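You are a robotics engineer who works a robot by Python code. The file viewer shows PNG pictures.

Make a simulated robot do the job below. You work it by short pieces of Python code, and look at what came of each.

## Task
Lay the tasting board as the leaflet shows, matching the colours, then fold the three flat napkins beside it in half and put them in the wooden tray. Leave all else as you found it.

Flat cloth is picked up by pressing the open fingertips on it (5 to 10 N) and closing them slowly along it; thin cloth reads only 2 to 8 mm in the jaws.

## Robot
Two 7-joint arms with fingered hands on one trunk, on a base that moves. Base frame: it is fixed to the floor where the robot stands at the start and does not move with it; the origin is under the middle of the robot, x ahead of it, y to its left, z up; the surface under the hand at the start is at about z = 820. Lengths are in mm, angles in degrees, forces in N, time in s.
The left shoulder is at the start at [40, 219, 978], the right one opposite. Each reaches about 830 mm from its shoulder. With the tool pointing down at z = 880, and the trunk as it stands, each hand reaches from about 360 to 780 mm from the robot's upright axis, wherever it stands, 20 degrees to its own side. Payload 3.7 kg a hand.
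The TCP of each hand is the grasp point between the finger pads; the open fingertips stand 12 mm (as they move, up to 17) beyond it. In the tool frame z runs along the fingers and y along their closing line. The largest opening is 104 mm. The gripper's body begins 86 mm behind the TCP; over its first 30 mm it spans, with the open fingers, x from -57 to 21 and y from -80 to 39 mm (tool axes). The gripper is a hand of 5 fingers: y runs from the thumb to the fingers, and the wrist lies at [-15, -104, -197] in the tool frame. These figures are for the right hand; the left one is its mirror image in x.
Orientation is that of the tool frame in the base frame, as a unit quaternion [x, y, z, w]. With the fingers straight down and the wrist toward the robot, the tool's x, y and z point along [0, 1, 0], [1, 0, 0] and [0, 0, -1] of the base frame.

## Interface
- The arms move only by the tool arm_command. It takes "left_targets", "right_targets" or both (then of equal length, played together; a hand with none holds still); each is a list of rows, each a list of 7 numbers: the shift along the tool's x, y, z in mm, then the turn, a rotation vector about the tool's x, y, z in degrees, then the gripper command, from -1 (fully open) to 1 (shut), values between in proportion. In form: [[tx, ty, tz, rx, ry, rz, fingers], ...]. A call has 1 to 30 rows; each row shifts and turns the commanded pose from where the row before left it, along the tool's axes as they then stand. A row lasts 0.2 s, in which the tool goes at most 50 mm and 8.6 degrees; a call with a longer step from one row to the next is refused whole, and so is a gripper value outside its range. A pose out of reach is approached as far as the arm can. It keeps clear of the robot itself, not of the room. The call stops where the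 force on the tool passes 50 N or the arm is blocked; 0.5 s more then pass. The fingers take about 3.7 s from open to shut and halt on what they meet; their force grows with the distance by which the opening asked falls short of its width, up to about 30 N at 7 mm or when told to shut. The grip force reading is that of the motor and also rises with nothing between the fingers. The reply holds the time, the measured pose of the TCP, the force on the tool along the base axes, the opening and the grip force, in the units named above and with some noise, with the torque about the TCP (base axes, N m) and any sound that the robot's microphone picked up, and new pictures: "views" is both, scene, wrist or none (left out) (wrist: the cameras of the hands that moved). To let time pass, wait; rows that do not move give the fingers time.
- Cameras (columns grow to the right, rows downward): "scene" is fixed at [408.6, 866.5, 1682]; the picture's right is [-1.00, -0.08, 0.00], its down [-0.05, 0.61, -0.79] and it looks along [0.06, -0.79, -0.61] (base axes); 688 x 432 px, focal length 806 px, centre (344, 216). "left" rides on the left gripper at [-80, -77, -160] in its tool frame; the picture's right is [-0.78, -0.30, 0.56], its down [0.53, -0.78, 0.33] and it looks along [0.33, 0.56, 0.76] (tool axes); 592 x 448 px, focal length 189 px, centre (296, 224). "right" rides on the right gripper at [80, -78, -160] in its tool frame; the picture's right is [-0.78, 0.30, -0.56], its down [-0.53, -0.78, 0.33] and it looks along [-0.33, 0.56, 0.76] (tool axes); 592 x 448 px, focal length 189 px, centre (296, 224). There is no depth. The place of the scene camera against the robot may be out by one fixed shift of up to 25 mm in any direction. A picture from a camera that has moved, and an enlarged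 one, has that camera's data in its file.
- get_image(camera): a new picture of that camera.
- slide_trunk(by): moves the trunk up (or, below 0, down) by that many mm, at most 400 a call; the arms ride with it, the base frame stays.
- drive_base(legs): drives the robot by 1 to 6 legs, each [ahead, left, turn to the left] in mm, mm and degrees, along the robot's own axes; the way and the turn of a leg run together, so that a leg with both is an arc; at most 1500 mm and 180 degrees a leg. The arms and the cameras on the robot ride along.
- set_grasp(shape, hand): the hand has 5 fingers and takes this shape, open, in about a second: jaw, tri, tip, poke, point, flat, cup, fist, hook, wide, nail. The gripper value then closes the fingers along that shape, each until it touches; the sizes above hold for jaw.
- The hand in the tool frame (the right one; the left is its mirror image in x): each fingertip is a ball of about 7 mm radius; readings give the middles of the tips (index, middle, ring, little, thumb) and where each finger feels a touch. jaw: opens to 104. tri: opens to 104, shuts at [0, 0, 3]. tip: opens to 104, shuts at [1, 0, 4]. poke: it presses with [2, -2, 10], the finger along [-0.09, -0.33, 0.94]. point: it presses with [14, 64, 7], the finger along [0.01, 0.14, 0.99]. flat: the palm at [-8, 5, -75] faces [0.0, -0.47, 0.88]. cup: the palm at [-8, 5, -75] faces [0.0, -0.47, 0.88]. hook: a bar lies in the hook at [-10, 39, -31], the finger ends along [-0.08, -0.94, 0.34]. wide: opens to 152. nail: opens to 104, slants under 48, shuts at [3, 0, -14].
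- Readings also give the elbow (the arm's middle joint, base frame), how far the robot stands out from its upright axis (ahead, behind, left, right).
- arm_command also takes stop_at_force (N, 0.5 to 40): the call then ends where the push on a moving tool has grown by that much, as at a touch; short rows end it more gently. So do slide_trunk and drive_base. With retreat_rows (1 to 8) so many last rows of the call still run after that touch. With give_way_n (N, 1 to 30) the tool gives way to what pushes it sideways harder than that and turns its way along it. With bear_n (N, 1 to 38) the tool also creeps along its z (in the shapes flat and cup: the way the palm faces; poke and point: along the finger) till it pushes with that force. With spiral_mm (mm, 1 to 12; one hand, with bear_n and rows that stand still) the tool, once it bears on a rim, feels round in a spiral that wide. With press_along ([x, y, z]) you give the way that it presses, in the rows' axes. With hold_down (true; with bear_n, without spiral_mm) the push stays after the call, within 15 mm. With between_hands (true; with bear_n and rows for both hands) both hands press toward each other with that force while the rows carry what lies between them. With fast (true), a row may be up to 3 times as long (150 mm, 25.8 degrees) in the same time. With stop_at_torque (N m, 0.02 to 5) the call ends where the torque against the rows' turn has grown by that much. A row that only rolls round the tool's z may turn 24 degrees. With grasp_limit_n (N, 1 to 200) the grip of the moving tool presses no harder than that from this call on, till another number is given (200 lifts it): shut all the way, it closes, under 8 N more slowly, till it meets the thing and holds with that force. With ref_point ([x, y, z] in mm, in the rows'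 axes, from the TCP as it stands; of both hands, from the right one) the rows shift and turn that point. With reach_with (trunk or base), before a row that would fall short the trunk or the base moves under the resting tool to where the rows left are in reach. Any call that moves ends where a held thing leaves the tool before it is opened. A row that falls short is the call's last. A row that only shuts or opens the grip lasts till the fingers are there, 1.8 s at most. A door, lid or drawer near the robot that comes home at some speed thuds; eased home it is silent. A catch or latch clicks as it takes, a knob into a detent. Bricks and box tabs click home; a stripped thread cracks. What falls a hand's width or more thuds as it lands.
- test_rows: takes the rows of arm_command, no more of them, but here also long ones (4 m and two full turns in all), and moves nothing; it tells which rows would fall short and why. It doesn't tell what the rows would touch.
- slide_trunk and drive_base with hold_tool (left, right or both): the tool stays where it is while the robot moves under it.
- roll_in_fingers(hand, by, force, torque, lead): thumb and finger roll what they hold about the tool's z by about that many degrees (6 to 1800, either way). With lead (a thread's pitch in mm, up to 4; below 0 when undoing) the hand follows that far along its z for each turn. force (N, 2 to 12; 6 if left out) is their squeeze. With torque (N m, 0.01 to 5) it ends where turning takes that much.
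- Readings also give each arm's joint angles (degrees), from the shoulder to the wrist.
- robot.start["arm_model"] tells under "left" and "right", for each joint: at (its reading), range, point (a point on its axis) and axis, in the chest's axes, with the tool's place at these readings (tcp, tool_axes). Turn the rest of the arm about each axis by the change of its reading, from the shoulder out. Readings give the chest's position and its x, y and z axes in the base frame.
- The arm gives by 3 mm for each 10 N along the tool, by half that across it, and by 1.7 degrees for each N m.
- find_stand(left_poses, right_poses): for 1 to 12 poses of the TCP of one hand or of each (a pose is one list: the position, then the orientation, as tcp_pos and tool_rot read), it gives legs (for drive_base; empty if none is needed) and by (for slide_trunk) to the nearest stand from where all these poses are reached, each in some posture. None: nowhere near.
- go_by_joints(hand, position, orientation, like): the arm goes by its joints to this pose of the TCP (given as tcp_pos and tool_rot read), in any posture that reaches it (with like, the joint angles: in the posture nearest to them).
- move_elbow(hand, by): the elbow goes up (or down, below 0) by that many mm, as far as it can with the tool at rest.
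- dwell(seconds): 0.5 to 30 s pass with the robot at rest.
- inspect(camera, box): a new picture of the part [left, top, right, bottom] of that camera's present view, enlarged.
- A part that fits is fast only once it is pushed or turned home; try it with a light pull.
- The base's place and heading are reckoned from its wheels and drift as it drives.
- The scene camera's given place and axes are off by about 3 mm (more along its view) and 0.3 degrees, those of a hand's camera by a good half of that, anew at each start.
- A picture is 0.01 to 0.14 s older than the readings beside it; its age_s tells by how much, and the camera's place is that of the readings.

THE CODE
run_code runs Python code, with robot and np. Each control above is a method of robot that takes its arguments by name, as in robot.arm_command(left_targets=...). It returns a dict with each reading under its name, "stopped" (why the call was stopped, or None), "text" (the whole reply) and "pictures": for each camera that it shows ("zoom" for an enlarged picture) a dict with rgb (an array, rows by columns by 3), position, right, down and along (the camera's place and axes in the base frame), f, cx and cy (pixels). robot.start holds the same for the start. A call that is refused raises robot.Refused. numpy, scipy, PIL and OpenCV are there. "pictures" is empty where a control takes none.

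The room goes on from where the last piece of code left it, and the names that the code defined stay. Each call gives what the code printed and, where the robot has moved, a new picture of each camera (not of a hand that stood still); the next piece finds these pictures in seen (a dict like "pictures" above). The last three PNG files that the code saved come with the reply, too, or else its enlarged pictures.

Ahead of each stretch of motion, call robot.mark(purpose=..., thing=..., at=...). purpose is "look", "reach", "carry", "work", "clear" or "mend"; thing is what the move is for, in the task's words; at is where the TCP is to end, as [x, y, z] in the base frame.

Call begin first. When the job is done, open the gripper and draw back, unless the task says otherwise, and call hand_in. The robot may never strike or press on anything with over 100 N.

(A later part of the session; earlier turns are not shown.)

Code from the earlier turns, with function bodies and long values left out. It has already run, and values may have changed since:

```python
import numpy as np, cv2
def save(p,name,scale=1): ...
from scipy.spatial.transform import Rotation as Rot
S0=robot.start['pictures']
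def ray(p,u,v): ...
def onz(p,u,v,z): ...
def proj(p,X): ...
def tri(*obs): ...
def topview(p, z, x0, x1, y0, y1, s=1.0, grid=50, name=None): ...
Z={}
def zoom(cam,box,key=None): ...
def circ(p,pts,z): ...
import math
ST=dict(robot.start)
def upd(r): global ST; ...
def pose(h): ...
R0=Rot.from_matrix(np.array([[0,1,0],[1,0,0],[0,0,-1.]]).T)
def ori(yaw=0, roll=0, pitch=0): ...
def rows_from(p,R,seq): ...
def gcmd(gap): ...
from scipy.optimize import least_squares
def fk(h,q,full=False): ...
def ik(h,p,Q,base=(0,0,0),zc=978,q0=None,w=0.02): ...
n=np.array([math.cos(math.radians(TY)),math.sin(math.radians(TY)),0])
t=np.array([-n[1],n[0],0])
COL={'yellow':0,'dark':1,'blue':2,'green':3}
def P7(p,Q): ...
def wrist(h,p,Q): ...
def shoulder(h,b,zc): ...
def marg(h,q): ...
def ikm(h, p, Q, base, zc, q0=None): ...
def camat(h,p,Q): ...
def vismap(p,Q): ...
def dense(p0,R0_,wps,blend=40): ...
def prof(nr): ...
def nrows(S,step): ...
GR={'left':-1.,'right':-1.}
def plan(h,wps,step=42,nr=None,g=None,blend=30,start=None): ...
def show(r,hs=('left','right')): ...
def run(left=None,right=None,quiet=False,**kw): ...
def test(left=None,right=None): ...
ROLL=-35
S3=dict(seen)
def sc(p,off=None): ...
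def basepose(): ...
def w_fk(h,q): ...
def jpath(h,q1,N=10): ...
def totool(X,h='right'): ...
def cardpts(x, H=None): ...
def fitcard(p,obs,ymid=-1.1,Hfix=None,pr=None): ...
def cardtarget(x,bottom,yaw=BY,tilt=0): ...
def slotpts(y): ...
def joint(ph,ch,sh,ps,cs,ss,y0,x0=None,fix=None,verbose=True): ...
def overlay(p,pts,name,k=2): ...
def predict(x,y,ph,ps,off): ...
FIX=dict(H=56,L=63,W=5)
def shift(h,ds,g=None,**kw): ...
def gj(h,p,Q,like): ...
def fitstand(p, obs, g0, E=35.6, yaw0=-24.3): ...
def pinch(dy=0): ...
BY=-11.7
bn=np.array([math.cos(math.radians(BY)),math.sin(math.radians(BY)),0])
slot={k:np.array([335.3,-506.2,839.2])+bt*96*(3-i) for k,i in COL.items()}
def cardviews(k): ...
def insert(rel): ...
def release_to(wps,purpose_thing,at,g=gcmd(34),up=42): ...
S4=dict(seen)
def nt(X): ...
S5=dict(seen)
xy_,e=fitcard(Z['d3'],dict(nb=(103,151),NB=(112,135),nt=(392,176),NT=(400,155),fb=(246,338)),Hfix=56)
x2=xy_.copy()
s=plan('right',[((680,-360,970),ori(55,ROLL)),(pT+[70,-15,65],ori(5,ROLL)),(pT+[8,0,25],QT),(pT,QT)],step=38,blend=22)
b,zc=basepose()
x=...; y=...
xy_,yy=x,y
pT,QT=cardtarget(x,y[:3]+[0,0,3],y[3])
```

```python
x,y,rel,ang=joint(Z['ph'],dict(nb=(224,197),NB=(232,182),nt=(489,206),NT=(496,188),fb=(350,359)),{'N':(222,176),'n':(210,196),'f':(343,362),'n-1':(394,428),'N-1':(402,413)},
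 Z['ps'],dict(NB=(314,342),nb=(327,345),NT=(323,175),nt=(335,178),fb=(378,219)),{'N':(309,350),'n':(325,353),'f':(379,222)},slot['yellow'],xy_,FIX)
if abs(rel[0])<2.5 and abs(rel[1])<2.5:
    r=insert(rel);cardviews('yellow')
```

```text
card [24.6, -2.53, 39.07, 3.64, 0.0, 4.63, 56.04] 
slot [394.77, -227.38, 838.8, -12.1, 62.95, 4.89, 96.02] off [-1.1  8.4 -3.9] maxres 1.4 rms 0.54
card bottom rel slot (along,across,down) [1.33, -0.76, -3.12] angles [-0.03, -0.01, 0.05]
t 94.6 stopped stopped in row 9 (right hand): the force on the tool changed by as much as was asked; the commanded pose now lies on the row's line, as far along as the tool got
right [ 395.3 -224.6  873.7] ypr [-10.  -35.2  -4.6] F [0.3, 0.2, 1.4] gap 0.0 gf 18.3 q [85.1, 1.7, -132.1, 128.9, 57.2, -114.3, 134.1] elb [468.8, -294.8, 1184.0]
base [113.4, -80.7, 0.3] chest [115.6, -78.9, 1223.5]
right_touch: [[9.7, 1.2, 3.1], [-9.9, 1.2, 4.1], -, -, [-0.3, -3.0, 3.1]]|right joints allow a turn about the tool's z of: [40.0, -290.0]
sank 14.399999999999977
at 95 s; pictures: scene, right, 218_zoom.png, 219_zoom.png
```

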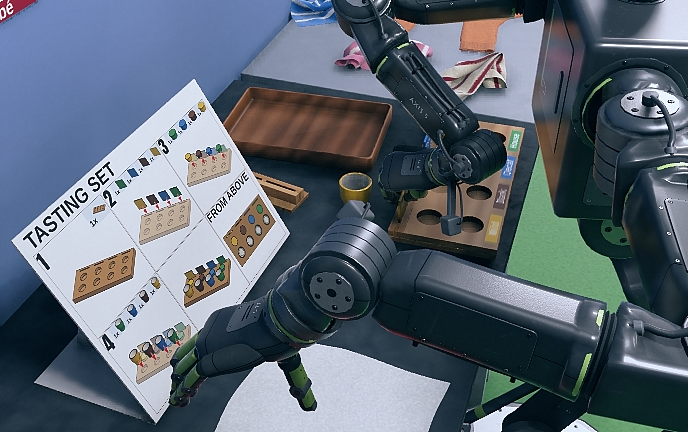

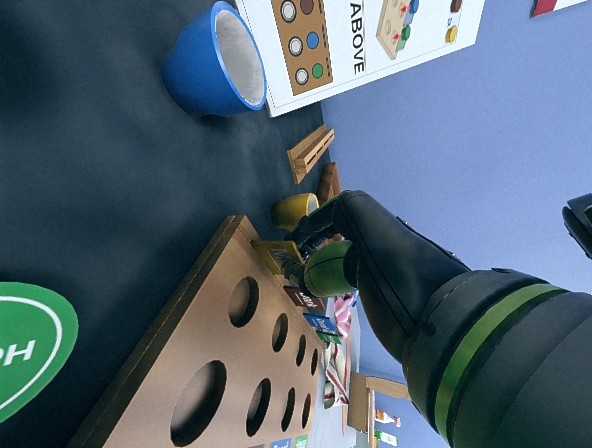

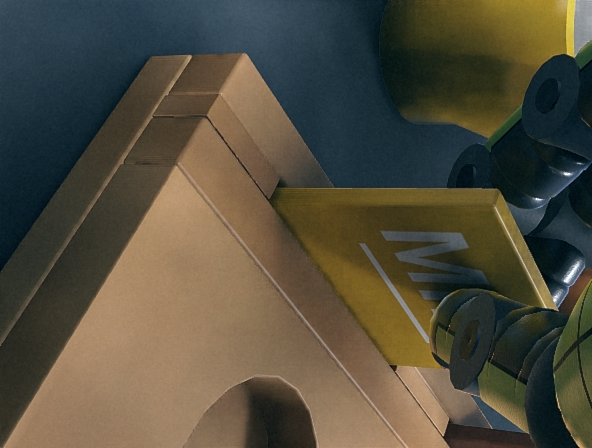

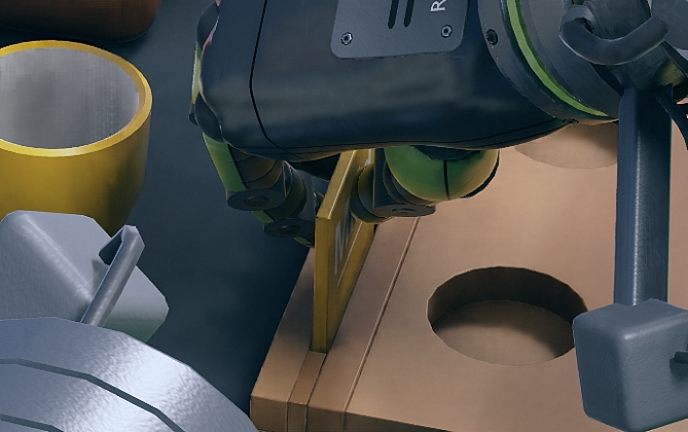

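```python
def ont(p,u,v,tt):
    o,d=ray(p,u,v);s=(tt-o@t)/(d@t);X=o+s*d;return np.array([X@n,X@t,X[2]])
def ntz(X):return np.array([X@n,X@t,X[2]])
def W(nn,tt,z):return n*nn+t*tt+np.array([0,0,z])
print('strut base',ntz(onz(Z['h8'],186,288,818)),ntz(onz(Z['h8'],285,190,818)),'plate',ntz(onz(Z['h8'],115,427,815)))
for u,v in[(186,288),(330,145),(470,0)]:print('edge',ont(Z['h8'],u,v,52))
for u,v in[(277,139),(385,74)]:print('edge S4',ont(S4['right'],u,v,52))
print('leaf bottom',ntz(onz(S3['right'],212,161,817)),'edge',ont(S4['right'],533,114,-29),ont(S4['right'],300,42,-29))
print('leaf top',ntz(tri((S4['right'],533,114),(S5['right'],590,-1))[0]) if 0 else '')
for z in (838,840,842):
    c1=circ(Z['h7'],[(143,301),(121,345),(160,411),(181,365),(127,312),(168,320),(132,390),(177,398)],z);print(z,c1,nt(c1[0]))
    c2=circ(Z['h7'],[(252,37),(241,70),(277,110),(268,60),(244,46),(274,130)],z);print('  blue',c2,nt(c2[0]))
save(Z['h6'],'a.png',2)
```

```text
strut base [795.2  50.6 818. ] [809. 174. 818.] plate [803.7 -30.9 815. ]
edge [795.7  52.  817. ]
edge [769.5  52.  902.6]
edge [752.1  52.  956.2]
edge S4 [794.9  52.  823.8]
edge S4 [743.5  52.  981.9]
leaf bottom [611.6 -24.4 817. ] edge [ 756.3  -29.  1078.2] [673.  -29.  931.7]
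leaf top 
838 (array([ 849.5, -222.9]), np.float64(23.965578753608703), np.float64(0.4375063204913083)) [878.  -0.]
  blue (array([896.3, -17.3]), np.float64(24.64790747215521), np.float64(0.527533547670697)) [871. 211.]
840 (array([ 847. , -224.6]), np.float64(23.683962082010282), np.float64(0.43236523564417445)) [876.  -2.]
  blue (array([893.2, -21.5]), np.float64(24.35827283677028), np.float64(0.5213345635617228)) [869. 206.]
842 (array([ 844.5, -226.4]), np.float64(23.40234541039901), np.float64(0.42722415079698695)) [874.  -5.]
  blue (array([890.1, -25.7]), np.float64(24.06863820138281), np.float64(0.5151355794528426)) [868. 201.]
at 95 s; pictures: a.png
```

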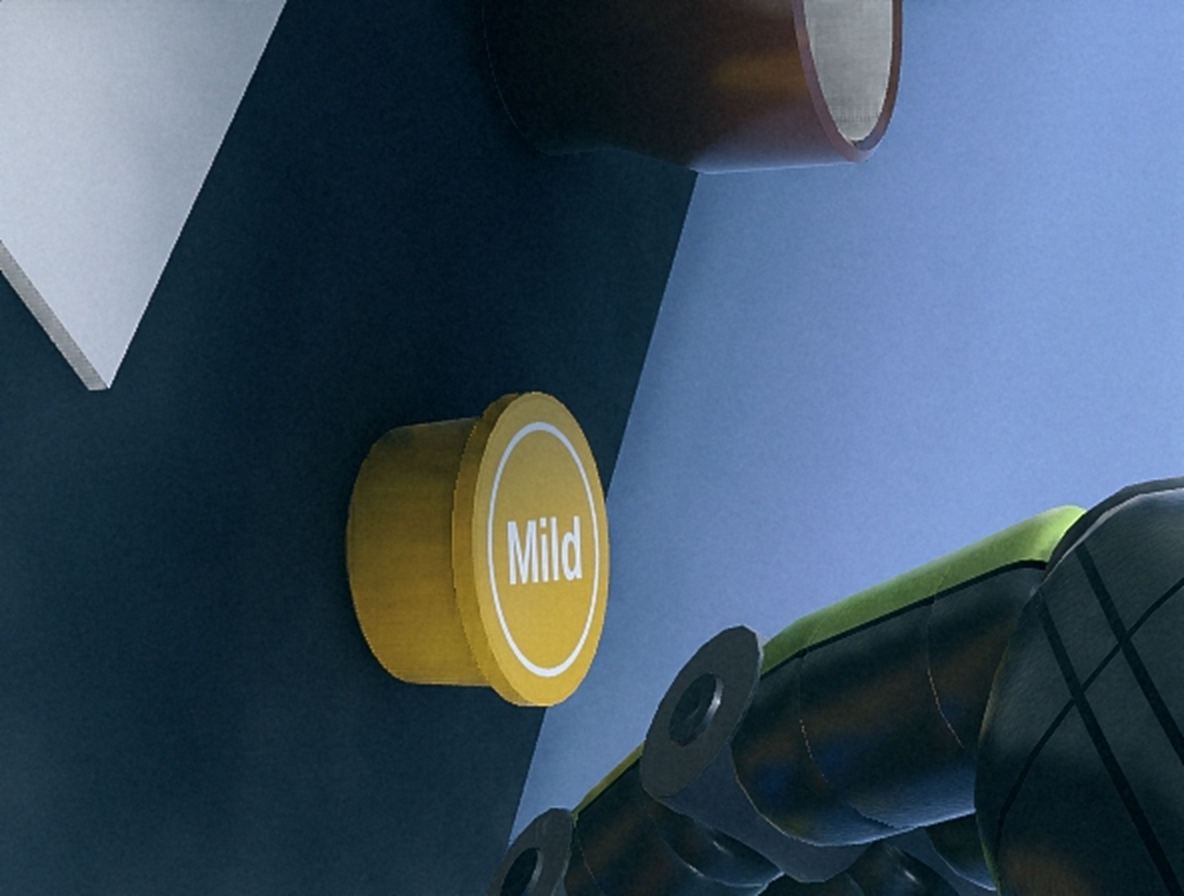

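```python
ax=np.array([848.3,-223.7])
def zat(p,u,v,ax,rad):
    o,d=ray(p,u,v);best=None
    for s in np.arange(50,500,.1):
        X=o+s*d
        if np.linalg.norm(X[:2]-ax)<=rad:return X[2]
print('rim under',zat(Z['h6'],227,270,ax,24),'rim top',zat(Z['h6'],236,270,ax,24),'bottom',zat(Z['h6'],174,272,ax,20.7))
def sil(p,u,v,ax):
    o,d=ray(p,u,v);dd=d[:2]/np.linalg.norm(d[:2]);w=ax-o[:2];return dd[0]*w[1]-dd[1]*w[0],o[2]+d[2]/np.linalg.norm(d[:2])*(w@dd)
print([np.round(sil(Z['h6'],u,v,ax),1) for u,v in[(200,214),(235,209),(200,341),(240,343),(265,196),(266,353)]])
print('cup',[np.round(sil(Z['h4'],u,v,np.array([853,-127.])),1) for u,v in[(120,97),(160,83),(190,63),(250,48),(125,226),(160,226),(195,234),(270,230)]])
def seg2(P,a,b):
    a=np.array(a,float);b=np.array(b,float);s=np.clip(((P-a)@(b-a))/((b-a)@(b-a)),0,1);return np.linalg.norm(P-a-s[:,None]*(b-a),axis=1)
LEAF=dict(t0=-29,t1=392,dn=0)
def clear_pts(X,r):
    N=X@n-LEAF['dn'];T=X@t;Zz=X[:,2];P=np.c_[N,Zz]
    d1=np.hypot(seg2(P,(611,817),(756,1079)),np.maximum(0,np.maximum(LEAF['t0']-T,T-LEAF['t1'])))-3
    d2=np.hypot(seg2(P,(795,817),(730,1025)),np.maximum(0,np.maximum(LEAF['t0']+80-T,T-LEAF['t1']+80)))
    return dict(leaf=np.min(d1-r),strut=np.min(d2-r),wall=np.min(934-N-r))
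def handpts(h,p,Q,half=35):
    m=1 if h=='right' else -1
    L=[((9,half+7,3),8),((-9,half+7,3),8),((0,-half-7,2),8),((9,half+14,-25),11),((-9,half+14,-25),11),((0,-half-16,-30),12),((0,-55,-65),22),
       ((10,35,-70),14),((-10,35,-70),14),((-30,30,-45),11),((-47,28,-55),11),((-42,15,-90),18),((5,15,-95),20),((-18,-20,-115),40),((-15,-50,-145),44),((-15,-75,-170),46),((84,-84,-168),24),((45,-100,-190),16)]
    X=np.array([Q.apply([m*a[0],a[1],a[2]])+p for a,_ in L]);return X,np.array([r_ for _,r_ in L])
def armpts(P):
    X=[P[5]+(P[3]-P[5])*a for a in np.linspace(0,1,12)]+[P[3]+(P[1]-P[3])*a for a in np.linspace(0,1,8)]
    return np.array(X),np.r_[58,np.full(9,50),60,66,66,np.full(7,58)]
def clr(h,p,Q,P,half=35):
    a=clear_pts(*handpts(h,np.array(p,float),Q,half));b_=clear_pts(*armpts(P))
    return 'hand '+' '.join(f'{k} {v:.0f}' for k,v in a.items())+' | arm '+' '.join(f'{k} {v:.0f}' for k,v in b_.items())
qr=np.array([73,39,-95,55,111,-22,-78.])
for bb,zc in [((190,-80,10),1170),((170,-80,15),1170),((200,-70,15),1170)]:
    print(bb,zc,nt(np.array(bb)))
    for nm,p,Q in [('ycap',(848,-224,832),ori(65,-8)),('ycap',(848,-224,832),ori(55,0)),('cup',(853,-125,862),ori(60,0)),('cup',(853,-125,862),ori(50,15)),('cup',(853,-125,862),ori(40,20))]:
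        q,e,P=ikm('right',p,Q,bb,zc,q0=qr);print(' ',nm,round(e),q.round(0),'elb',ntz(P[3]).round(0),clr('right',p,Q,P))
```

```text
rim under 836.2733064661027 rim top 839.1930439859486 bottom 816.7798252192491
[array([-19.5, 815.3]), array([-20.4, 827.6]), array([ 19.8, 813.8]), array([ 20.4, 828. ]), array([-23.7, 838.1]), array([ 23.4, 837.1])]
cup [array([-19.4, 823. ]), array([-21.5, 837.6]), array([-25.7, 848.7]), array([-27. , 868.6]), array([ 20.6, 819.2]), array([ 21.8, 832.1]), array([ 25.5, 844.5]), array([ 26.6, 870.4])]
(190, -80, 10) 1170 [204. -29.]
  ycap 0 [ 66.  41. -73.  61.  94. -49. -48.] elb [ 623. -288. 1074.] hand leaf 31 strut 75 wall 3 | arm leaf 65 strut 132 wall 30
  ycap 0 [ 65.  39. -70.  58.  94. -52. -37.] elb [ 624. -281. 1070.] hand leaf 27 strut 82 wall -8 | arm leaf 73 strut 139 wall 21
  cup 0 [ 71.  28. -72.  54.  90. -55. -33.] elb [ 636. -215. 1081.] hand leaf -5 strut 4 wall 13 | arm leaf -3 strut 75 wall 32
  cup 0 [ 68.  24. -62.  42.  94. -61. -30.] elb [ 632. -195. 1070.] hand leaf 16 strut 39 wall -5 | arm leaf 16 strut 98 wall 5
  cup 0 [ 68.  28. -66.  48.  97. -55. -17.] elb [ 632. -216. 1070.] hand leaf 18 strut 40 wall -7 | arm leaf 24 strut 101 wall 13
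(170, -80, 15) 1170 [185. -34.]
  ycap 0 [ 65.  46. -71.  60.  96. -49. -49.] elb [ 620. -283. 1077.] hand leaf 31 strut 75 wall 3 | arm leaf 65 strut 132 wall 30
  ycap 0 [ 64.  44. -69.  57.  96. -51. -39.] elb [ 621. -276. 1074.] hand leaf 27 strut 82 wall -8 | arm leaf 73 strut 139 wall 21
  cup 0 [ 71.  33. -73.  53.  93. -53. -34.] elb [ 633. -212. 1087.] hand leaf -5 strut 4 wall 13 | arm leaf -5 strut 75 wall 32
  cup 0 [ 68.  29. -61.  41.  96. -61. -31.] elb [ 629. -191. 1074.] hand leaf 16 strut 39 wall -5 | arm leaf 14 strut 97 wall 5
  cup 0 [ 66.  32. -61.  47.  95. -57. -18.] elb [ 627. -209. 1066.] hand leaf 18 strut 40 wall -7 | arm leaf 22 strut 101 wall 13
(200, -70, 15) 1170 [211. -17.]
  ycap 0 [ 61.  52. -69.  71.  93. -48. -44.] elb [ 634. -300. 1076.] hand leaf 31 strut 75 wall 3 | arm leaf 65 strut 132 wall 30
  ycap 0 [ 63.  51. -71.  68.  95. -48. -33.] elb [ 637. -295. 1079.] hand leaf 27 strut 82 wall -8 | arm leaf 73 strut 139 wall 21
  cup 0 [ 68.  40. -71.  66.  89. -53. -27.] elb [ 655. -232. 1082.] hand leaf -5 strut 4 wall 13 | arm leaf 3 strut 75 wall 32
  cup 0 [ 66.  38. -65.  57.  97. -57. -23.] elb [ 653. -221. 1071.] hand leaf 16 strut 39 wall -5 | arm leaf 26 strut 104 wall 5
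  cup 0 [ 63.  40. -64.  61.  95. -53. -11.] elb [ 649. -236. 1065.] hand leaf 18 strut 40 wall -7 | arm leaf 31 strut 101 wall 13
at 95 s; pictures: none, as the robot has not moved
```

```python
def best_ori(h,p,yaws,rolls,pitches,half,top=6):
    out=[]
    for ya in yaws:
        for ro in rolls:
            for pi in pitches:
                Q=ori(ya,ro,pi);X,r_=handpts(h,np.array(p,float),Q,half)
                w=wrist(h,p,Q);c=clear_pts(np.r_[X,[w]],np.r_[r_,58])
                out.append((min(c.values()),ya,ro,pi,{k:round(v) for k,v in c.items()},ntz(w).round(0),round(float(np.min(X[6:,2]-r_[6:])))))
    out.sort(key=lambda a:-a[0])
    for o in out[:top]:print(o[1:])
print('ycap');best_ori('right',(848,-224,832),range(40,111,5),(-15,-10,-5,0),(0,),33)
print('ycap0');best_ori('right',(848,-224,832),range(40,111,5),(0,),(0,),33,3)
print('cup');best_ori('right',(853,-125,862),range(0,91,5),(0,10,20,30,40),(0,),37)
print('bluecap');best_ori('left',(894,-21,832),range(-130,-20,5),(0,-10,-20,-30),(0,),33)
print(ori(0,0,10).apply([0,-104,-197]))
```

```text
ycap
(85, -15, 0, {'leaf': 72, 'strut': 57, 'wall': 17}, array([ 859., -110., 1026.]), 872)
(80, -15, 0, {'leaf': 59, 'strut': 61, 'wall': 17}, array([ 849., -108., 1026.]), 872)
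(75, -15, 0, {'leaf': 47, 'strut': 64, 'wall': 15}, array([ 840., -105., 1026.]), 872)
(70, -15, 0, {'leaf': 34, 'strut': 66, 'wall': 12}, array([ 831., -102., 1026.]), 872)
(65, -15, 0, {'leaf': 23, 'strut': 69, 'wall': 10}, array([ 823.,  -97., 1026.]), 872)
(80, -10, 0, {'leaf': 62, 'strut': 63, 'wall': 10}, array([ 866., -107., 1029.]), 871)
ycap0
(65, 0, 0, {'leaf': 44, 'strut': 74, 'wall': -5}, array([ 873., -106., 1029.]), 866)
(70, 0, 0, {'leaf': 53, 'strut': 71, 'wall': -6}, array([ 882., -106., 1029.]), 866)
(60, 0, 0, {'leaf': 35, 'strut': 78, 'wall': -7}, array([ 864., -106., 1029.]), 866)
cup
(10, 30, 0, {'leaf': 13, 'strut': 25, 'wall': 11}, array([ 809.,  -49., 1025.]), 875)
(0, 40, 0, {'leaf': 15, 'strut': 23, 'wall': 11}, array([ 791.,  -64., 1003.]), 863)
(5, 40, 0, {'leaf': 21, 'strut': 24, 'wall': 10}, array([ 805.,  -70., 1003.]), 863)
(10, 40, 0, {'leaf': 27, 'strut': 25, 'wall': 8}, array([ 820.,  -73., 1003.]), 863)
(15, 30, 0, {'leaf': 17, 'strut': 27, 'wall': 6}, array([ 822.,  -53., 1025.]), 875)
(70, 0, 0, {'leaf': 5, 'strut': 23, 'wall': 14}, array([ 862.,   -9., 1059.]), 896)
bluecap
(-35, -20, 0, {'leaf': 11, 'strut': 6, 'wall': 3}, array([ 801.,  319., 1012.]), 853)
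(-30, -30, 0, {'leaf': 17, 'strut': 6, 'wall': 2}, array([799., 342., 995.]), 845)
(-95, 0, 0, {'leaf': 26, 'strut': 10, 'wall': 2}, array([ 867.,  312., 1029.]), 866)
(-35, -30, 0, {'leaf': 28, 'strut': 19, 'wall': 2}, array([811., 347., 995.]), 845)
(-40, -10, 0, {'leaf': 2, 'strut': 5, 'wall': 4}, array([ 797.,  295., 1023.]), 860)
(-40, -20, 0, {'leaf': 19, 'strut': 16, 'wall': 1}, array([ 811.,  325., 1012.]), 853)
[-68.2   0.  212.1]
at 95 s; pictures: none, as the robot has not moved
```

```python
p_,R_=pose('right')
Qy=ori(80,-12);ycap=np.array([848,-224,836.])
print(ikm('right',ycap,Qy,(180,-80,10),1223,q0=qr)[:2])
# pose before the drive which rides to a point beside the capsule
b0=ST['robot x, y, heading'];b1=(180,-80,10)
def pre_drive(p,Q,b0,b1):
    Rr=Rot.from_euler('z',b0[2]-b1[2],degrees=True)
    return Rr.apply(np.array(p,float)-[b1[0],b1[1],0])+[b0[0],b0[1],0],Rr*Q
def leg(b1):
    b0=ST['robot x, y, heading'];dth=math.radians(b1[2]-b0[2])
    d=Rot.from_euler('z',-b0[2],degrees=True).apply([b1[0]-b0[0],b1[1]-b0[1],0])[:2]
    if abs(dth)>1e-4:
        V=np.array([[math.sin(dth),-(1-math.cos(dth))],[1-math.cos(dth),math.sin(dth)]])/dth;d=np.linalg.solve(V,d)
    return [float(d[0]),float(d[1]),float(b1[2]-b0[2])]
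pp,QQ=pre_drive(W(835,-110,935),Qy,b0,b1);print(pp,leg(b1))
s=plan('right',[(p_+[0,0,36],R_)],g=gcmd(34),nr=2)+plan('right',[(p_+[60,-20,75],ori(0,-32)),((590,-330,970),ori(40,-22)),(pp,QQ)],g=gcmd(62),step=40,start=(p_+[0,0,36],R_))
if 'every row' in test(right=s)['text']:
    robot.mark(purpose='clear',thing='yellow card',at=list(map(float,p_+[0,0,36])))
    run(right=[(p_,R_,gcmd(26))],quiet=True)
    robot.mark(purpose='reach',thing='yellow capsule',at=list(map(float,ycap)))
    r=run(right=s)
    r=upd(robot.drive_base(legs=[leg(b1)],stop_at_force=15));show(r)
```

```text
(array([ 60.2,  31.7, -61.9,  43.8,  98.1, -55.6, -79.2]), 0.04796855861057361)
[ 664.4 -416.6  935. ] [66.47333346754377, -5.287385182123405, 9.7]
TEST every row is in reach
right fingertips at the last pose, as now bent (base frame): [[657.0, -410.0, 928.0], [676.0, -417.0, 932.0], [673.0, -427.0, 1003.0], [682.0, -431.0, 1010.0], [662.0, -426.0, 932.0]]
t 99.7 stopped None
right [ 664.5 -418.4  934.1] ypr [ 70.2 -11.6  -0.1] F [0.0, 0.2, 0.0] gap 62.3 gf 0.1 q [89.0, 60.3, -106.3, 76.6, 126.6, -46.4, -75.6] elb [328.0, -565.9, 1216.0]
base [113.4, -80.7, 0.3] chest [116.1, -81.0, 1223.9]
right joints allow a turn about the tool's z of: [20.0, -120.0]
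t 101.6 stopped None
left [ 531.5  415.8 1052.1] ypr [-0.2 -0.1  0.2] F [-0.3, 0.1, 0.0] gap 103.8 gf 0.0 q [82.8, 92.9, -78.0, 111.3, -94.0, 57.8, -169.8] elb [133.1, 455.1, 1227.9]
right [ 781.  -321.4  934. ] ypr [ 79.9 -11.6   0.1] F [0.1, 0.0, -0.4] gap 62.3 gf 0.1 q [89.2, 60.5, -106.5, 77.0, 126.2, -46.2, -75.3] elb [473.0, -524.0, 1216.0]
base [178.5, -85.8, 9.9] chest [184.1, -80.9, 1224.0]
at 102 s; pictures: scene, right, left
```

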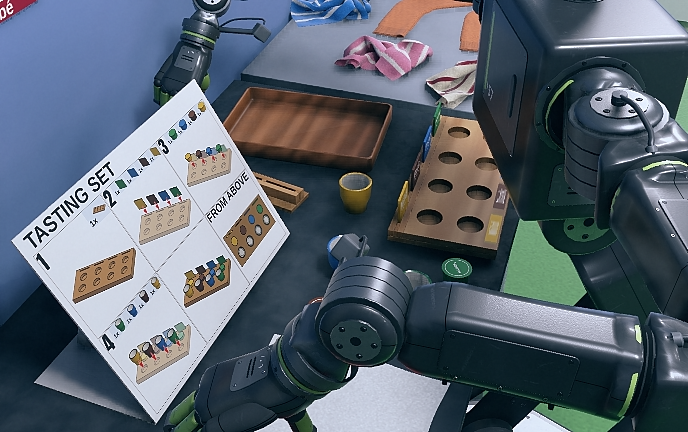

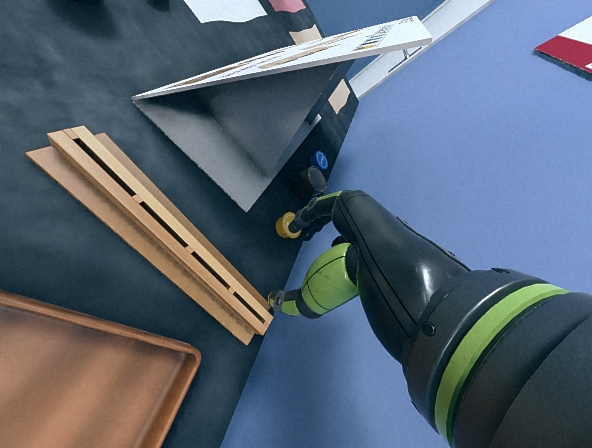

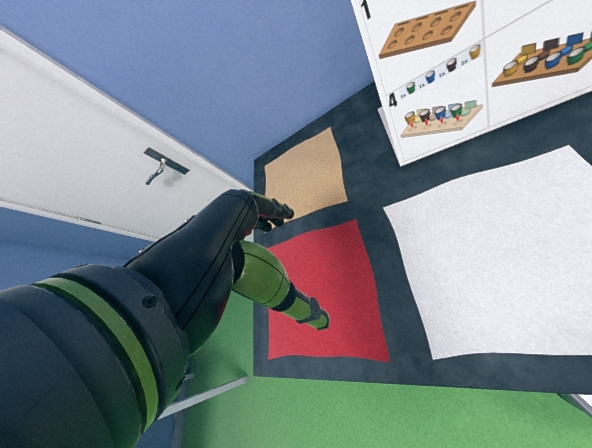

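```python
def leg(b1):
    b0=ST['robot x, y, heading']
    d=Rot.from_euler('z',-b0[2],degrees=True).apply([b1[0]-b0[0],b1[1]-b0[1],0])[:2]
    return [float(d[0]),float(d[1]),float(b1[2]-b0[2])]
S7=dict(seen)
p=zoom('right',[255,140,354,250],'c1');save(np.clip(255*(p['rgb']/255.)**0.7,0,255).astype(np.uint8),'a.png',2)
print('wall',[ntz(onz(S7['right'],u,v,815)) for u,v in[(220,447),(257,358),(345,140)]],'plate',ntz(onz(S7['right'],247,212,815)),'leaf',ntz(onz(S7['right'],132,98,817)),ont(S7['right'],431,40,-29))
```

```text
wall [array([ 937.2, -286.4,  815. ]), array([ 937.9, -198.3,  815. ]), array([932.6, 450.9, 815. ])] plate [804.7 -31.3 815. ] leaf [612.4 -24.6 817. ] [ 759.7  -29.  1078. ]
at 102 s; pictures: a.png
```

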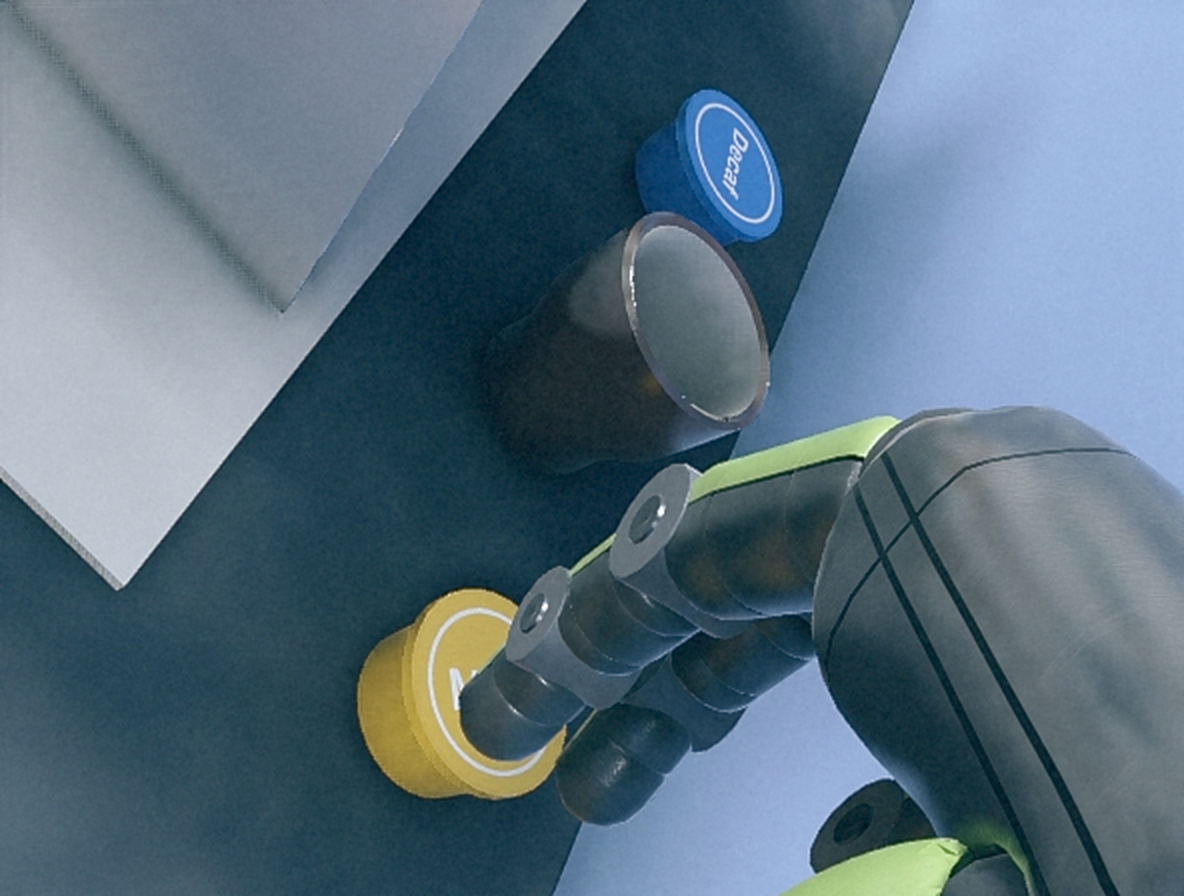

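```python
from scipy.ndimage import map_coordinates,gaussian_filter
def projN(p,X):
    d=X-p['position'];a=d@p['along'];return np.c_[p['cx']+p['f']*(d@p['right'])/a,p['cy']+p['f']*(d@p['down'])/a]
TH=np.linspace(0,2*np.pi,90,endpoint=False)
def ring(c,r_,rv=(0,0)):
    U=np.c_[np.cos(TH),np.sin(TH),0*TH]*r_
    return np.array(c)+Rot.from_rotvec(np.radians([rv[0],rv[1],0])).apply(U)
def ridge_pts(p,c,r_,search=14,rv=(0,0),thr=12):
    g=gaussian_filter(p['rgb'].astype(float).min(2),1.0)
    U=projN(p,ring(c,r_,rv));T=np.roll(U,-1,0)-np.roll(U,1,0);N=np.c_[T[:,1],-T[:,0]];N/=np.linalg.norm(N,axis=1)[:,None]
    ss=np.arange(-search,search+.1,.25);out=[]
    for u,nn in zip(U,N):
        f=lambda o:map_coordinates(g,[u[1]-.5+nn[1]*(ss+o),u[0]-.5+nn[0]*(ss+o)],order=1,mode='nearest')
        sc_=f(0)-np.maximum(f(-5),f(5));i=np.argmax(sc_)
        if sc_[i]>thr:out.append(u+nn*ss[i])
    return np.array(out)
def fit_ring(p,pts,c,r_,free='xy',rv=(0,0)):
    def unpack(v):
        cc_=np.array(c,float);cc_[:2]=v[:2];rr=r_;rvv=rv;i=2
        if 'z' in free:cc_[2]=v[i];i+=1
        if 'r' in free:rr=v[i];i+=1
        if 't' in free:rvv=v[i:i+2]
        return cc_,rr,rvv
    def f(v):
        cc_,rr,rvv=unpack(v);Rr=Rot.from_rotvec(np.radians([rvv[0],rvv[1],0]));nz=Rr.apply([0,0,1])
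        D=p['along']+np.outer((pts[:,0]-p['cx'])/p['f'],p['right'])+np.outer((pts[:,1]-p['cy'])/p['f'],p['down'])
        s=((cc_-p['position'])@nz)/(D@nz);X=p['position']+D*s[:,None]
        return (np.linalg.norm(X-cc_,axis=1)-rr)
    v0=list(c[:2])+([c[2]] if 'z' in free else [])+([r_] if 'r' in free else [])+(list(rv) if 't' in free else [])
    s=least_squares(f,v0,loss='cauchy',f_scale=.3);return (*unpack(s.x),float(np.median(np.abs(s.fun))))
def capfit(p,c,r_=19.3,free='xy',search=(25,10,4),name=None):
    rv=(0,0)
    for se in search:
        pts=ridge_pts(p,c,r_,se,rv)
        c,r_,rv,e=fit_ring(p,pts,c,r_,free if se<search[0] else 'xy',rv)
    print('ring',c.round(1),round(r_,2),np.round(rv,1),'n',len(pts),'err',round(e,2),'nt',nt(c))
    if name:overlay(p,ring(c,r_,rv)[::3],name)
    return c,r_,rv
for k in('h6','h7','c1'):capfit(Z[k],(848,-224,839),free='xyr')
for k in('h5','h7','c1'):capfit(Z[k],(894,-20,839),free='xyr')
c1=circ(Z['c1'],[(330,106),(311,135),(340,197),(365,214),(385,185),(372,140),(320,170),(352,116)],875);print('cup',c1,nt(c1[0]))
```

```text
ring [ 848.8 -223.3  839. ] 18.53 [0 0] n 90 err 0.16 nt [878.  -1.]
ring [ 848.5 -223.2  839. ] 18.57 [0 0] n 90 err 0.15 nt [877.  -1.]
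ring [ 849.2 -224.3  839. ] 18.39 [0 0] n 70 err 0.08 nt [878.  -2.]
ring [894.8 -17.  839. ] 18.2 [0 0] n 54 err 0.2 nt [870. 211.]
ring [895.6 -17.  839. ] 18.33 [0 0] n 73 err 0.19 nt [871. 211.]
ring [897.8 -17.5 839. ] 18.29 [0 0] n 86 err 0.2 nt [873. 211.]
cup (array([ 857.8, -127.4]), np.float64(26.41053247847268), np.float64(0.9806521641266258)) [862.  94.]
at 102 s; pictures: none, as the robot has not moved
```

```python
RR=18.45
def armnow(h):
    p,R,P=w_fk(h,ST[h+'_joint angles']);p_,R_=pose(h);print('clear:',clr(h,p_,R_,P,ST[h+'_finger_gap']/2),'elbow ntz',ntz(P[3]).round())
ycap=np.array([849,-224,836.])
s=plan('right',[(ycap+[-12,-15,60],Qy),(ycap+[0,0,27],Qy)],g=gcmd(60),step=28,blend=15)
if 'every row' in test(right=s+[(ycap,Qy,gcmd(60))])['text']:
    r=run(right=s,stop_at_force=8);armnow('right');print(r['right_fingertips'])
    def zoomat(cam,X,half=50,key='c1'):
        p=camat(cam,*pose(cam)) if cam!='scene' else sc(S0['scene']);u,v=proj(p,X);hv=half*(.755 if cam!='scene' else .63)
        return zoom(cam,[u-half,v-hv,u+half,v+hv],key)
    p=zoomat('right',ycap);c,_,_=capfit(p,(849,-224,839),RR,'xyz',name='a.png');print(totool(c))
```

```text
TEST every row is in reach
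right fingertips at the last pose, as now bent (base frame): [[848.0, -184.0, 831.0], [865.0, -187.0, 835.0], [860.0, -232.0, 897.0], [869.0, -234.0, 905.0], [843.0, -261.0, 834.0]]
t 107.7 stopped None
right [ 848.6 -222.9  863.4] ypr [ 79.8 -12.2   0.1] F [0.0, -0.2, -0.1] gap 60.6 gf 0.1 q [77.8, 36.3, -101.6, 50.3, 130.2, -43.5, -80.6] elb [543.0, -416.0, 1163.9]
base [178.2, -85.8, 9.9] chest [182.7, -79.6, 1223.7]
right joints allow a turn about the tool's z of: [30.0, -20.0]
clear: hand leaf 50 strut 72 wall 14 | arm leaf 67 strut 147 wall 18 elbow ntz [ 631. -261. 1165.]
[[8.2, 37.1, 3.4], [-9.2, 37.2, 3.9], [-24.9, -6.8, -54.9], [-36.1, -8.4, -61.7], [0.9, -38.0, 3.0]]
ring [ 848.1 -223.5  839.1] 18.45 [0 0] n 90 err 0.07 nt [877.  -1.]
[ 5.5 -0.7 23.7]
at 108 s; pictures: scene, right, a.png
```

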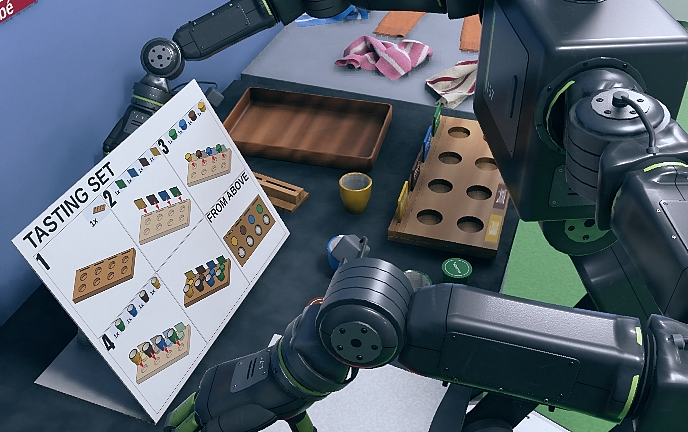

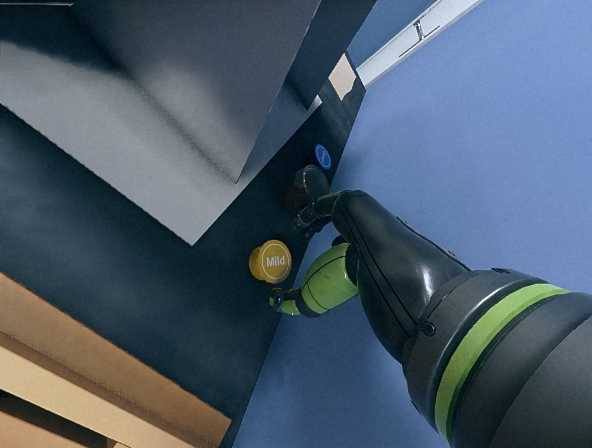

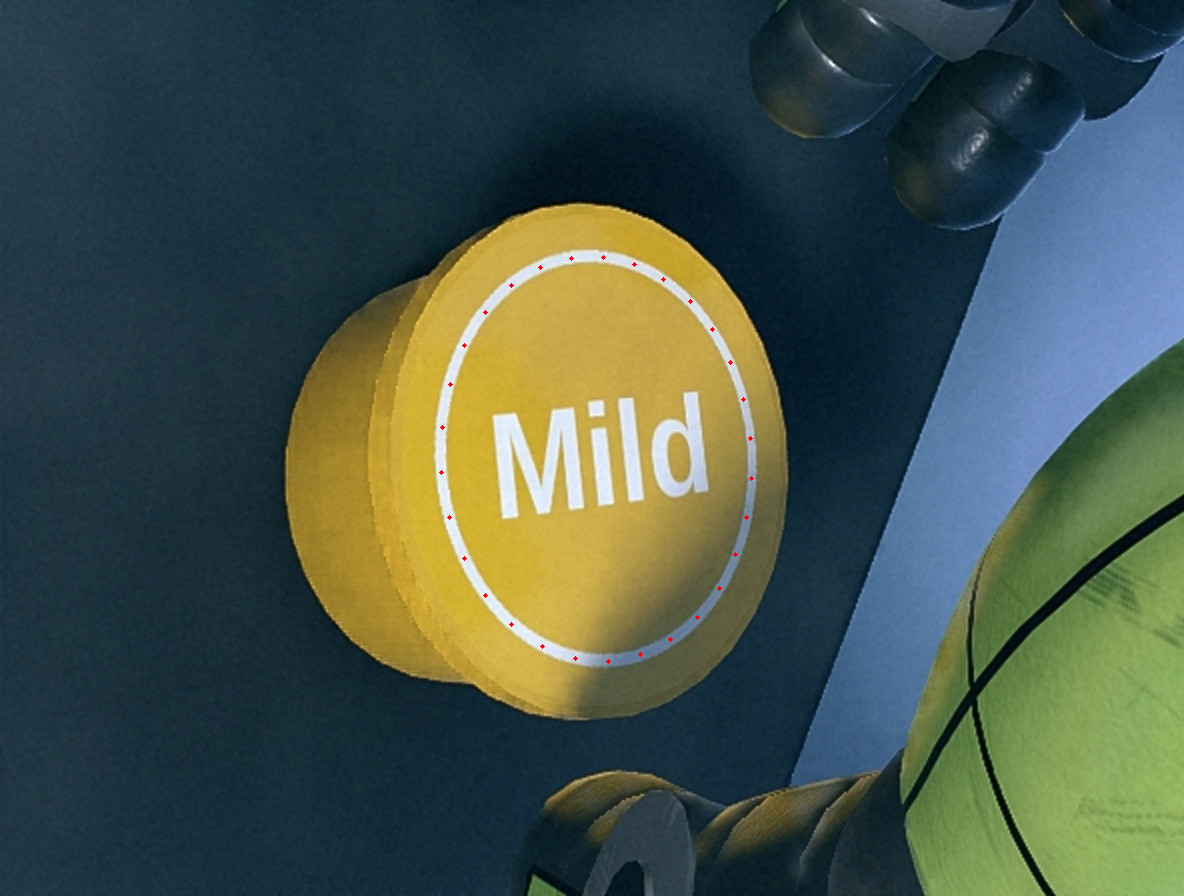

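```python
ycap=c+[0,0,-2.7]-n*0.7
r=run(right=plan('right',[(ycap,Qy)],nr=3),stop_at_force=5)
def close(h,limit=9,first=None):
    rows=[[0,0,0,0,0,0,1]]*2
    r=upd(robot.arm_command(**{h+'_targets':rows},grasp_limit_n=limit));GR[h]=1.;show(r,[h]);print(r[h+'_fingertips']);return r
if not r['stopped']:
    r=close('right',10)
    p=zoomat('right',ycap);c,_,rv=capfit(p,c,RR,'xyzt',name='a.png');print(totool(c))
```

```text
t 109.9 stopped None
right [ 847.7 -223.1  836.7] ypr [ 80.  -12.2   0.1] F [0.2, -0.1, 0.3] gap 60.6 gf 0.0 q [73.9, 34.2, -99.3, 46.2, 130.6, -43.2, -84.2] elb [542.0, -406.1, 1144.9]
base [178.2, -85.8, 9.9] chest [182.6, -79.7, 1223.7]
right joints allow a turn about the tool's z of: [30.0, -20.0]
t 111.8 stopped None
right [ 847.8 -223.3  836.6] ypr [ 80.  -12.2   0.1] F [0.1, 0.2, 0.1] gap 34.5 gf 9.7 q [73.9, 34.2, -99.3, 46.1, 130.6, -43.2, -84.2] elb [542.0, -406.1, 1144.9]
base [178.2, -85.8, 9.9] chest [182.6, -79.7, 1223.7]
left_mean force: [-0.45, -0.09, -0.06]|right_mean force: [0.1, 0.0, 0.14]|right_touch: [[7.0, 20.4, 0.9], [-7.3, 18.2, 2.2], -, -, [0.3, -21.7, -0.4]]|right joints allow a turn about the tool's z of: [30.0, -20.0]
[[9.1, 23.0, 3.0], [-8.5, 23.7, 4.0], [-25.1, -7.0, -60.6], [-36.9, -8.4, -66.0], [0.6, -26.5, 3.3]]
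ring [ 846.5 -223.5  843.6] 18.45 [-5.  -9.6] n 77 err 0.02 nt [875.  -1.]
[-0.2 -0.5 -7.1]
at 112 s; pictures: scene, right, a.png
```

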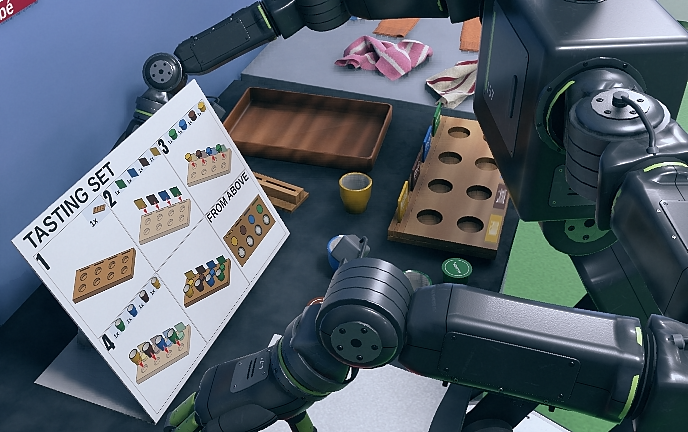

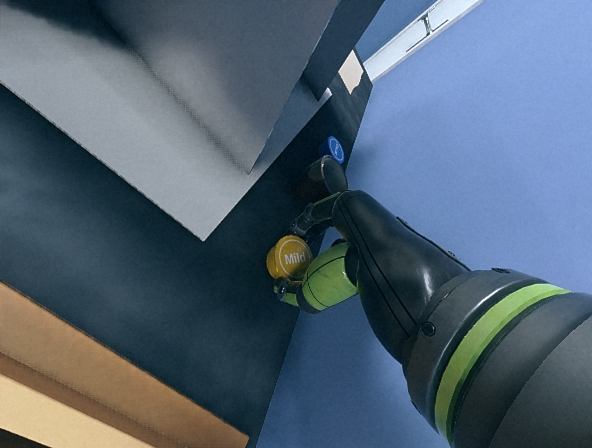

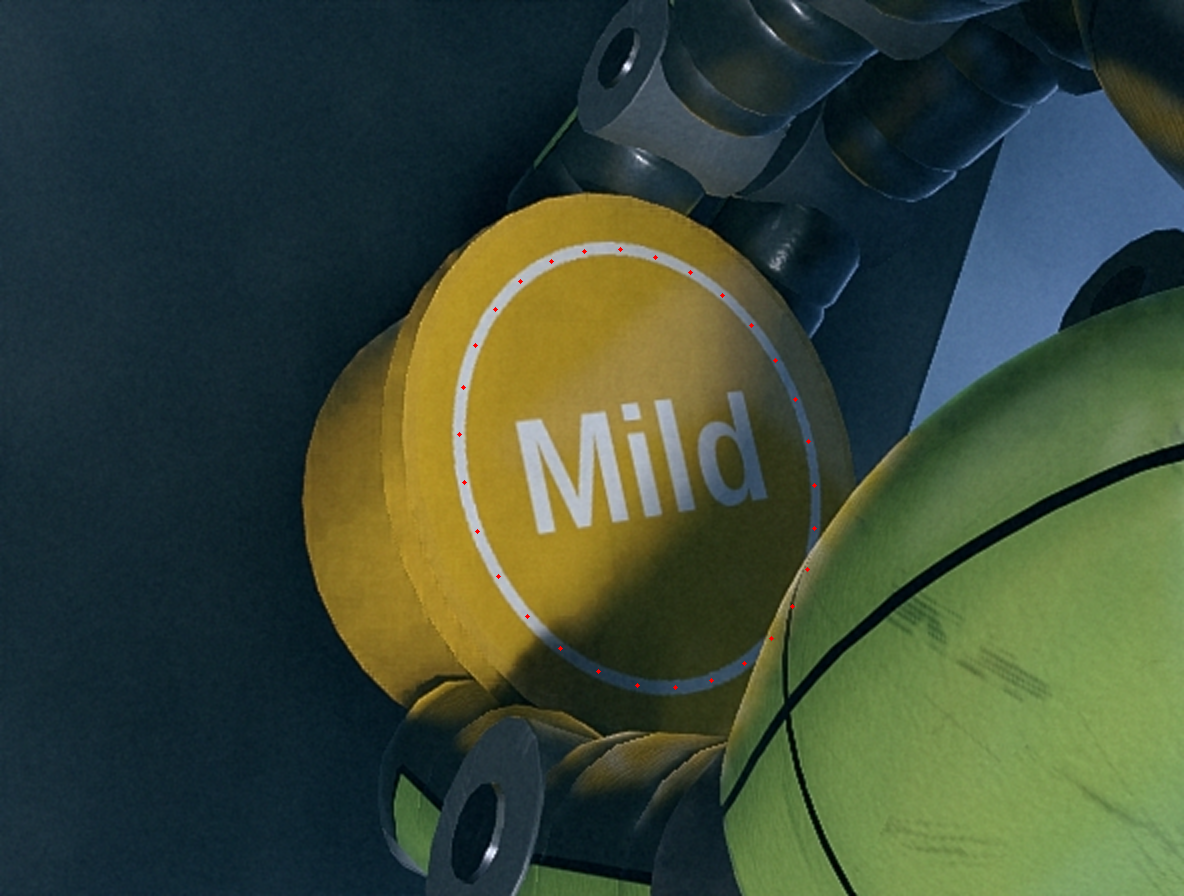

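```python
hcap={k:slot[k]-bn*46.2 for k in COL};hcup={k:slot[k]-bn*116.5 for k in COL}
for bb in [(40,-50,0),(0,-40,0),(0,-40,10),(30,-60,-10)]:
    print(bb)
    for nm,pp in [('Y',hcap['yellow']),('D',hcap['dark']),('G',hcap['green']),('cY',hcup['yellow']+[0,0,25]),('cD',hcup['dark']+[0,0,25]),('cB',hcup['blue']+[0,0,25]),('cG',hcup['green']+[0,0,25]),('gcap',np.array([300,-85,826])),('dcap',np.array([508,20,826]))]:
        s=''
        for ya in (62,78,95):
            q,e,P=ikm('right',pp+[0,0,12],ori(ya),bb,1223,q0=np.array([70,50,-100,110,40,-70,20.]));s+=f' {ya}: {e:.0f}/{marg("right",q):.0f}'
        print('  ',nm,s,q.round(0))
robot.mark(purpose='carry',thing='yellow capsule',at=list(map(float,hcap['yellow']+[0,0,11])))
s=plan('right',[(ycap+[-3,0,45],Qy),(W(830,-90,925),Qy),(W(720,-150,965),ori(75,-5))],step=32,blend=20)
if 'every row' in test(right=s)['text']:
    r=run(right=s)
```

```text
(40, -50, 0)
   Y  62: 0/15 78: 0/20 95: 0/25 [ 43.  63. -71. 119.  90. -53. -53.]
   D  62: 0/18 78: 0/23 95: 0/28 [ 24.  76. -52. 116. 103. -56. -73.]
   G  62: 0/28 78: 0/28 95: 0/32 [  46.   94.  -83.   95.  132.  -63. -117.]
   cY  62: 1/0 78: 0/4 95: 0/10 [ 31.  68. -61. 134.  80. -54. -41.]
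   cD  62: 0/4 78: 0/8 95: 0/12 [  9.  88. -45. 132. 101. -45. -69.]
   cB  62: 0/14 78: 0/18 95: 0/21 [ 47. 101. -87. 123. 121. -49. -99.]
   cG  62: 0/30 78: 0/33 95: 0/35 [  63.  107. -102.  109.  128.  -62. -116.]
   gcap  62: 0/10 78: 0/14 95: 0/19 [ 41.  43. -77. 125.  62. -56. -22.]
   dcap  62: 0/39 78: 0/38 95: 0/34 [ 58.  11. -74.  70.  85. -60. -48.]
(0, -40, 0)
   Y  62: 0/22 78: 0/28 95: 0/34 [ 42.  59. -64. 110.  94. -59. -58.]
   D  62: 0/25 78: 0/31 95: 0/36 [ 32.  72. -56. 108. 105. -61. -76.]
   G  62: 0/25 78: 0/27 95: 0/40 [  -6.   84.  -20.   86.  124.  -73. -112.]
   cY  62: 0/6 78: 0/12 95: 0/17 [ 38.  66. -64. 127.  87. -56. -47.]
   cD  62: 0/10 78: 0/15 95: 0/20 [ 20.  83. -48. 124. 104. -53. -71.]
   cB  62: 0/20 78: 0/24 95: 0/28 [ 45.  95. -79. 116. 123. -53. -97.]
   cG  62: 0/34 78: 0/32 95: 0/34 [  60.  100.  -95.  102.  130.  -64. -115.]
   gcap  62: 0/16 78: 0/20 95: 0/26 [ 44.  43. -75. 118.  70. -56. -29.]
   dcap  62: 0/37 78: 0/35 95: 0/31 [ 61.   8. -73.  57.  90. -62. -58.]
(0, -40, 10)
   Y  62: 0/16 78: 0/21 95: 0/27 [ 26.  72. -52. 117.  95. -51. -58.]
   D  62: 0/20 78: 0/25 95: 0/30 [ -6.  87. -28. 114. 116. -47. -83.]
   G  62: 0/24 78: 0/27 95: 0/26 [  66.  101. -107.   90.  138.  -64. -123.]
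   cY  62: 0/1 78: 0/6 95: 0/11 [ 19.  80. -52. 133.  87. -45. -46.]
   cD  62: 0/6 78: 0/11 95: 0/15 [ 38.  99. -79. 129. 114. -37. -81.]
   cB  62: 0/18 78: 0/22 95: 0/25 [  61.  109. -103.  119.  126.  -49. -105.]
   cG  62: 0/29 78: 0/25 95: 0/31 [  76.  116. -113.  104.  128.  -66. -118.]
   gcap  62: 0/9 78: 0/14 95: 0/19 [ 39.  55. -73. 125.  65. -50. -23.]
   dcap  62: 0/51 78: 0/49 95: 0/45 [ 55.  22. -67.  71.  85. -61. -50.]
(30, -60, -10)
   Y  62: 0/23 78: 0/29 95: 0/35 [ 48.  47. -71. 109.  89. -63. -55.]
   D  62: 0/24 78: 0/30 95: 0/36 [ 45.  60. -67. 108. 100. -64. -71.]
   G  62: 0/43 78: 0/47 95: 0/40 [  36.   76.  -58.   90.  117.  -75. -105.]
   cY  62: 0/7 78: 0/12 95: 0/18 [ 46.  53. -72. 126.  83. -61. -43.]
   cD  62: 0/9 78: 0/14 95: 0/19 [ 35.  69. -60. 125.  96. -61. -63.]
   cB  62: 0/17 78: 0/22 95: 0/26 [ 19.  82. -45. 118. 110. -63. -85.]
   cG  62: 0/31 78: 0/35 95: 0/38 [  31.   91.  -61.  106.  123.  -66. -107.]
   gcap  62: 0/18 78: 0/23 95: 0/29 [ 45.  30. -78. 115.  67. -61. -29.]
   dcap  62: 0/25 78: 0/22 95: 0/17 [ 63.  -6. -81.  50.  94. -60. -60.]
TEST every row is in reach
right fingertips at the last pose, as now bent (base frame): [[656.0, -304.0, 961.0], [674.0, -309.0, 963.0], [676.0, -341.0, 1028.0], [686.0, -344.0, 1034.0], [652.0, -354.0, 962.0]]
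t 114.4 stopped None
right [ 658.6 -329.2  965.8] ypr [75.  -4.8 -0.2] F [0.1, -0.2, -0.2] gap 34.5 gf 10.3 q [95.8, 79.5, -107.9, 105.4, 114.1, -48.3, -53.6] elb [384.9, -581.0, 1225.9]
base [178.2, -85.8, 9.9] chest [181.6, -81.0, 1224.2]
right_touch: [[6.5, 18.7, 0.3], [-7.4, 17.8, 3.3], -, -, [1.1, -21.6, 0.6]]|right joints allow a turn about the tool's z of: [180.0, -150.0]
at 114 s; pictures: scene, right
```

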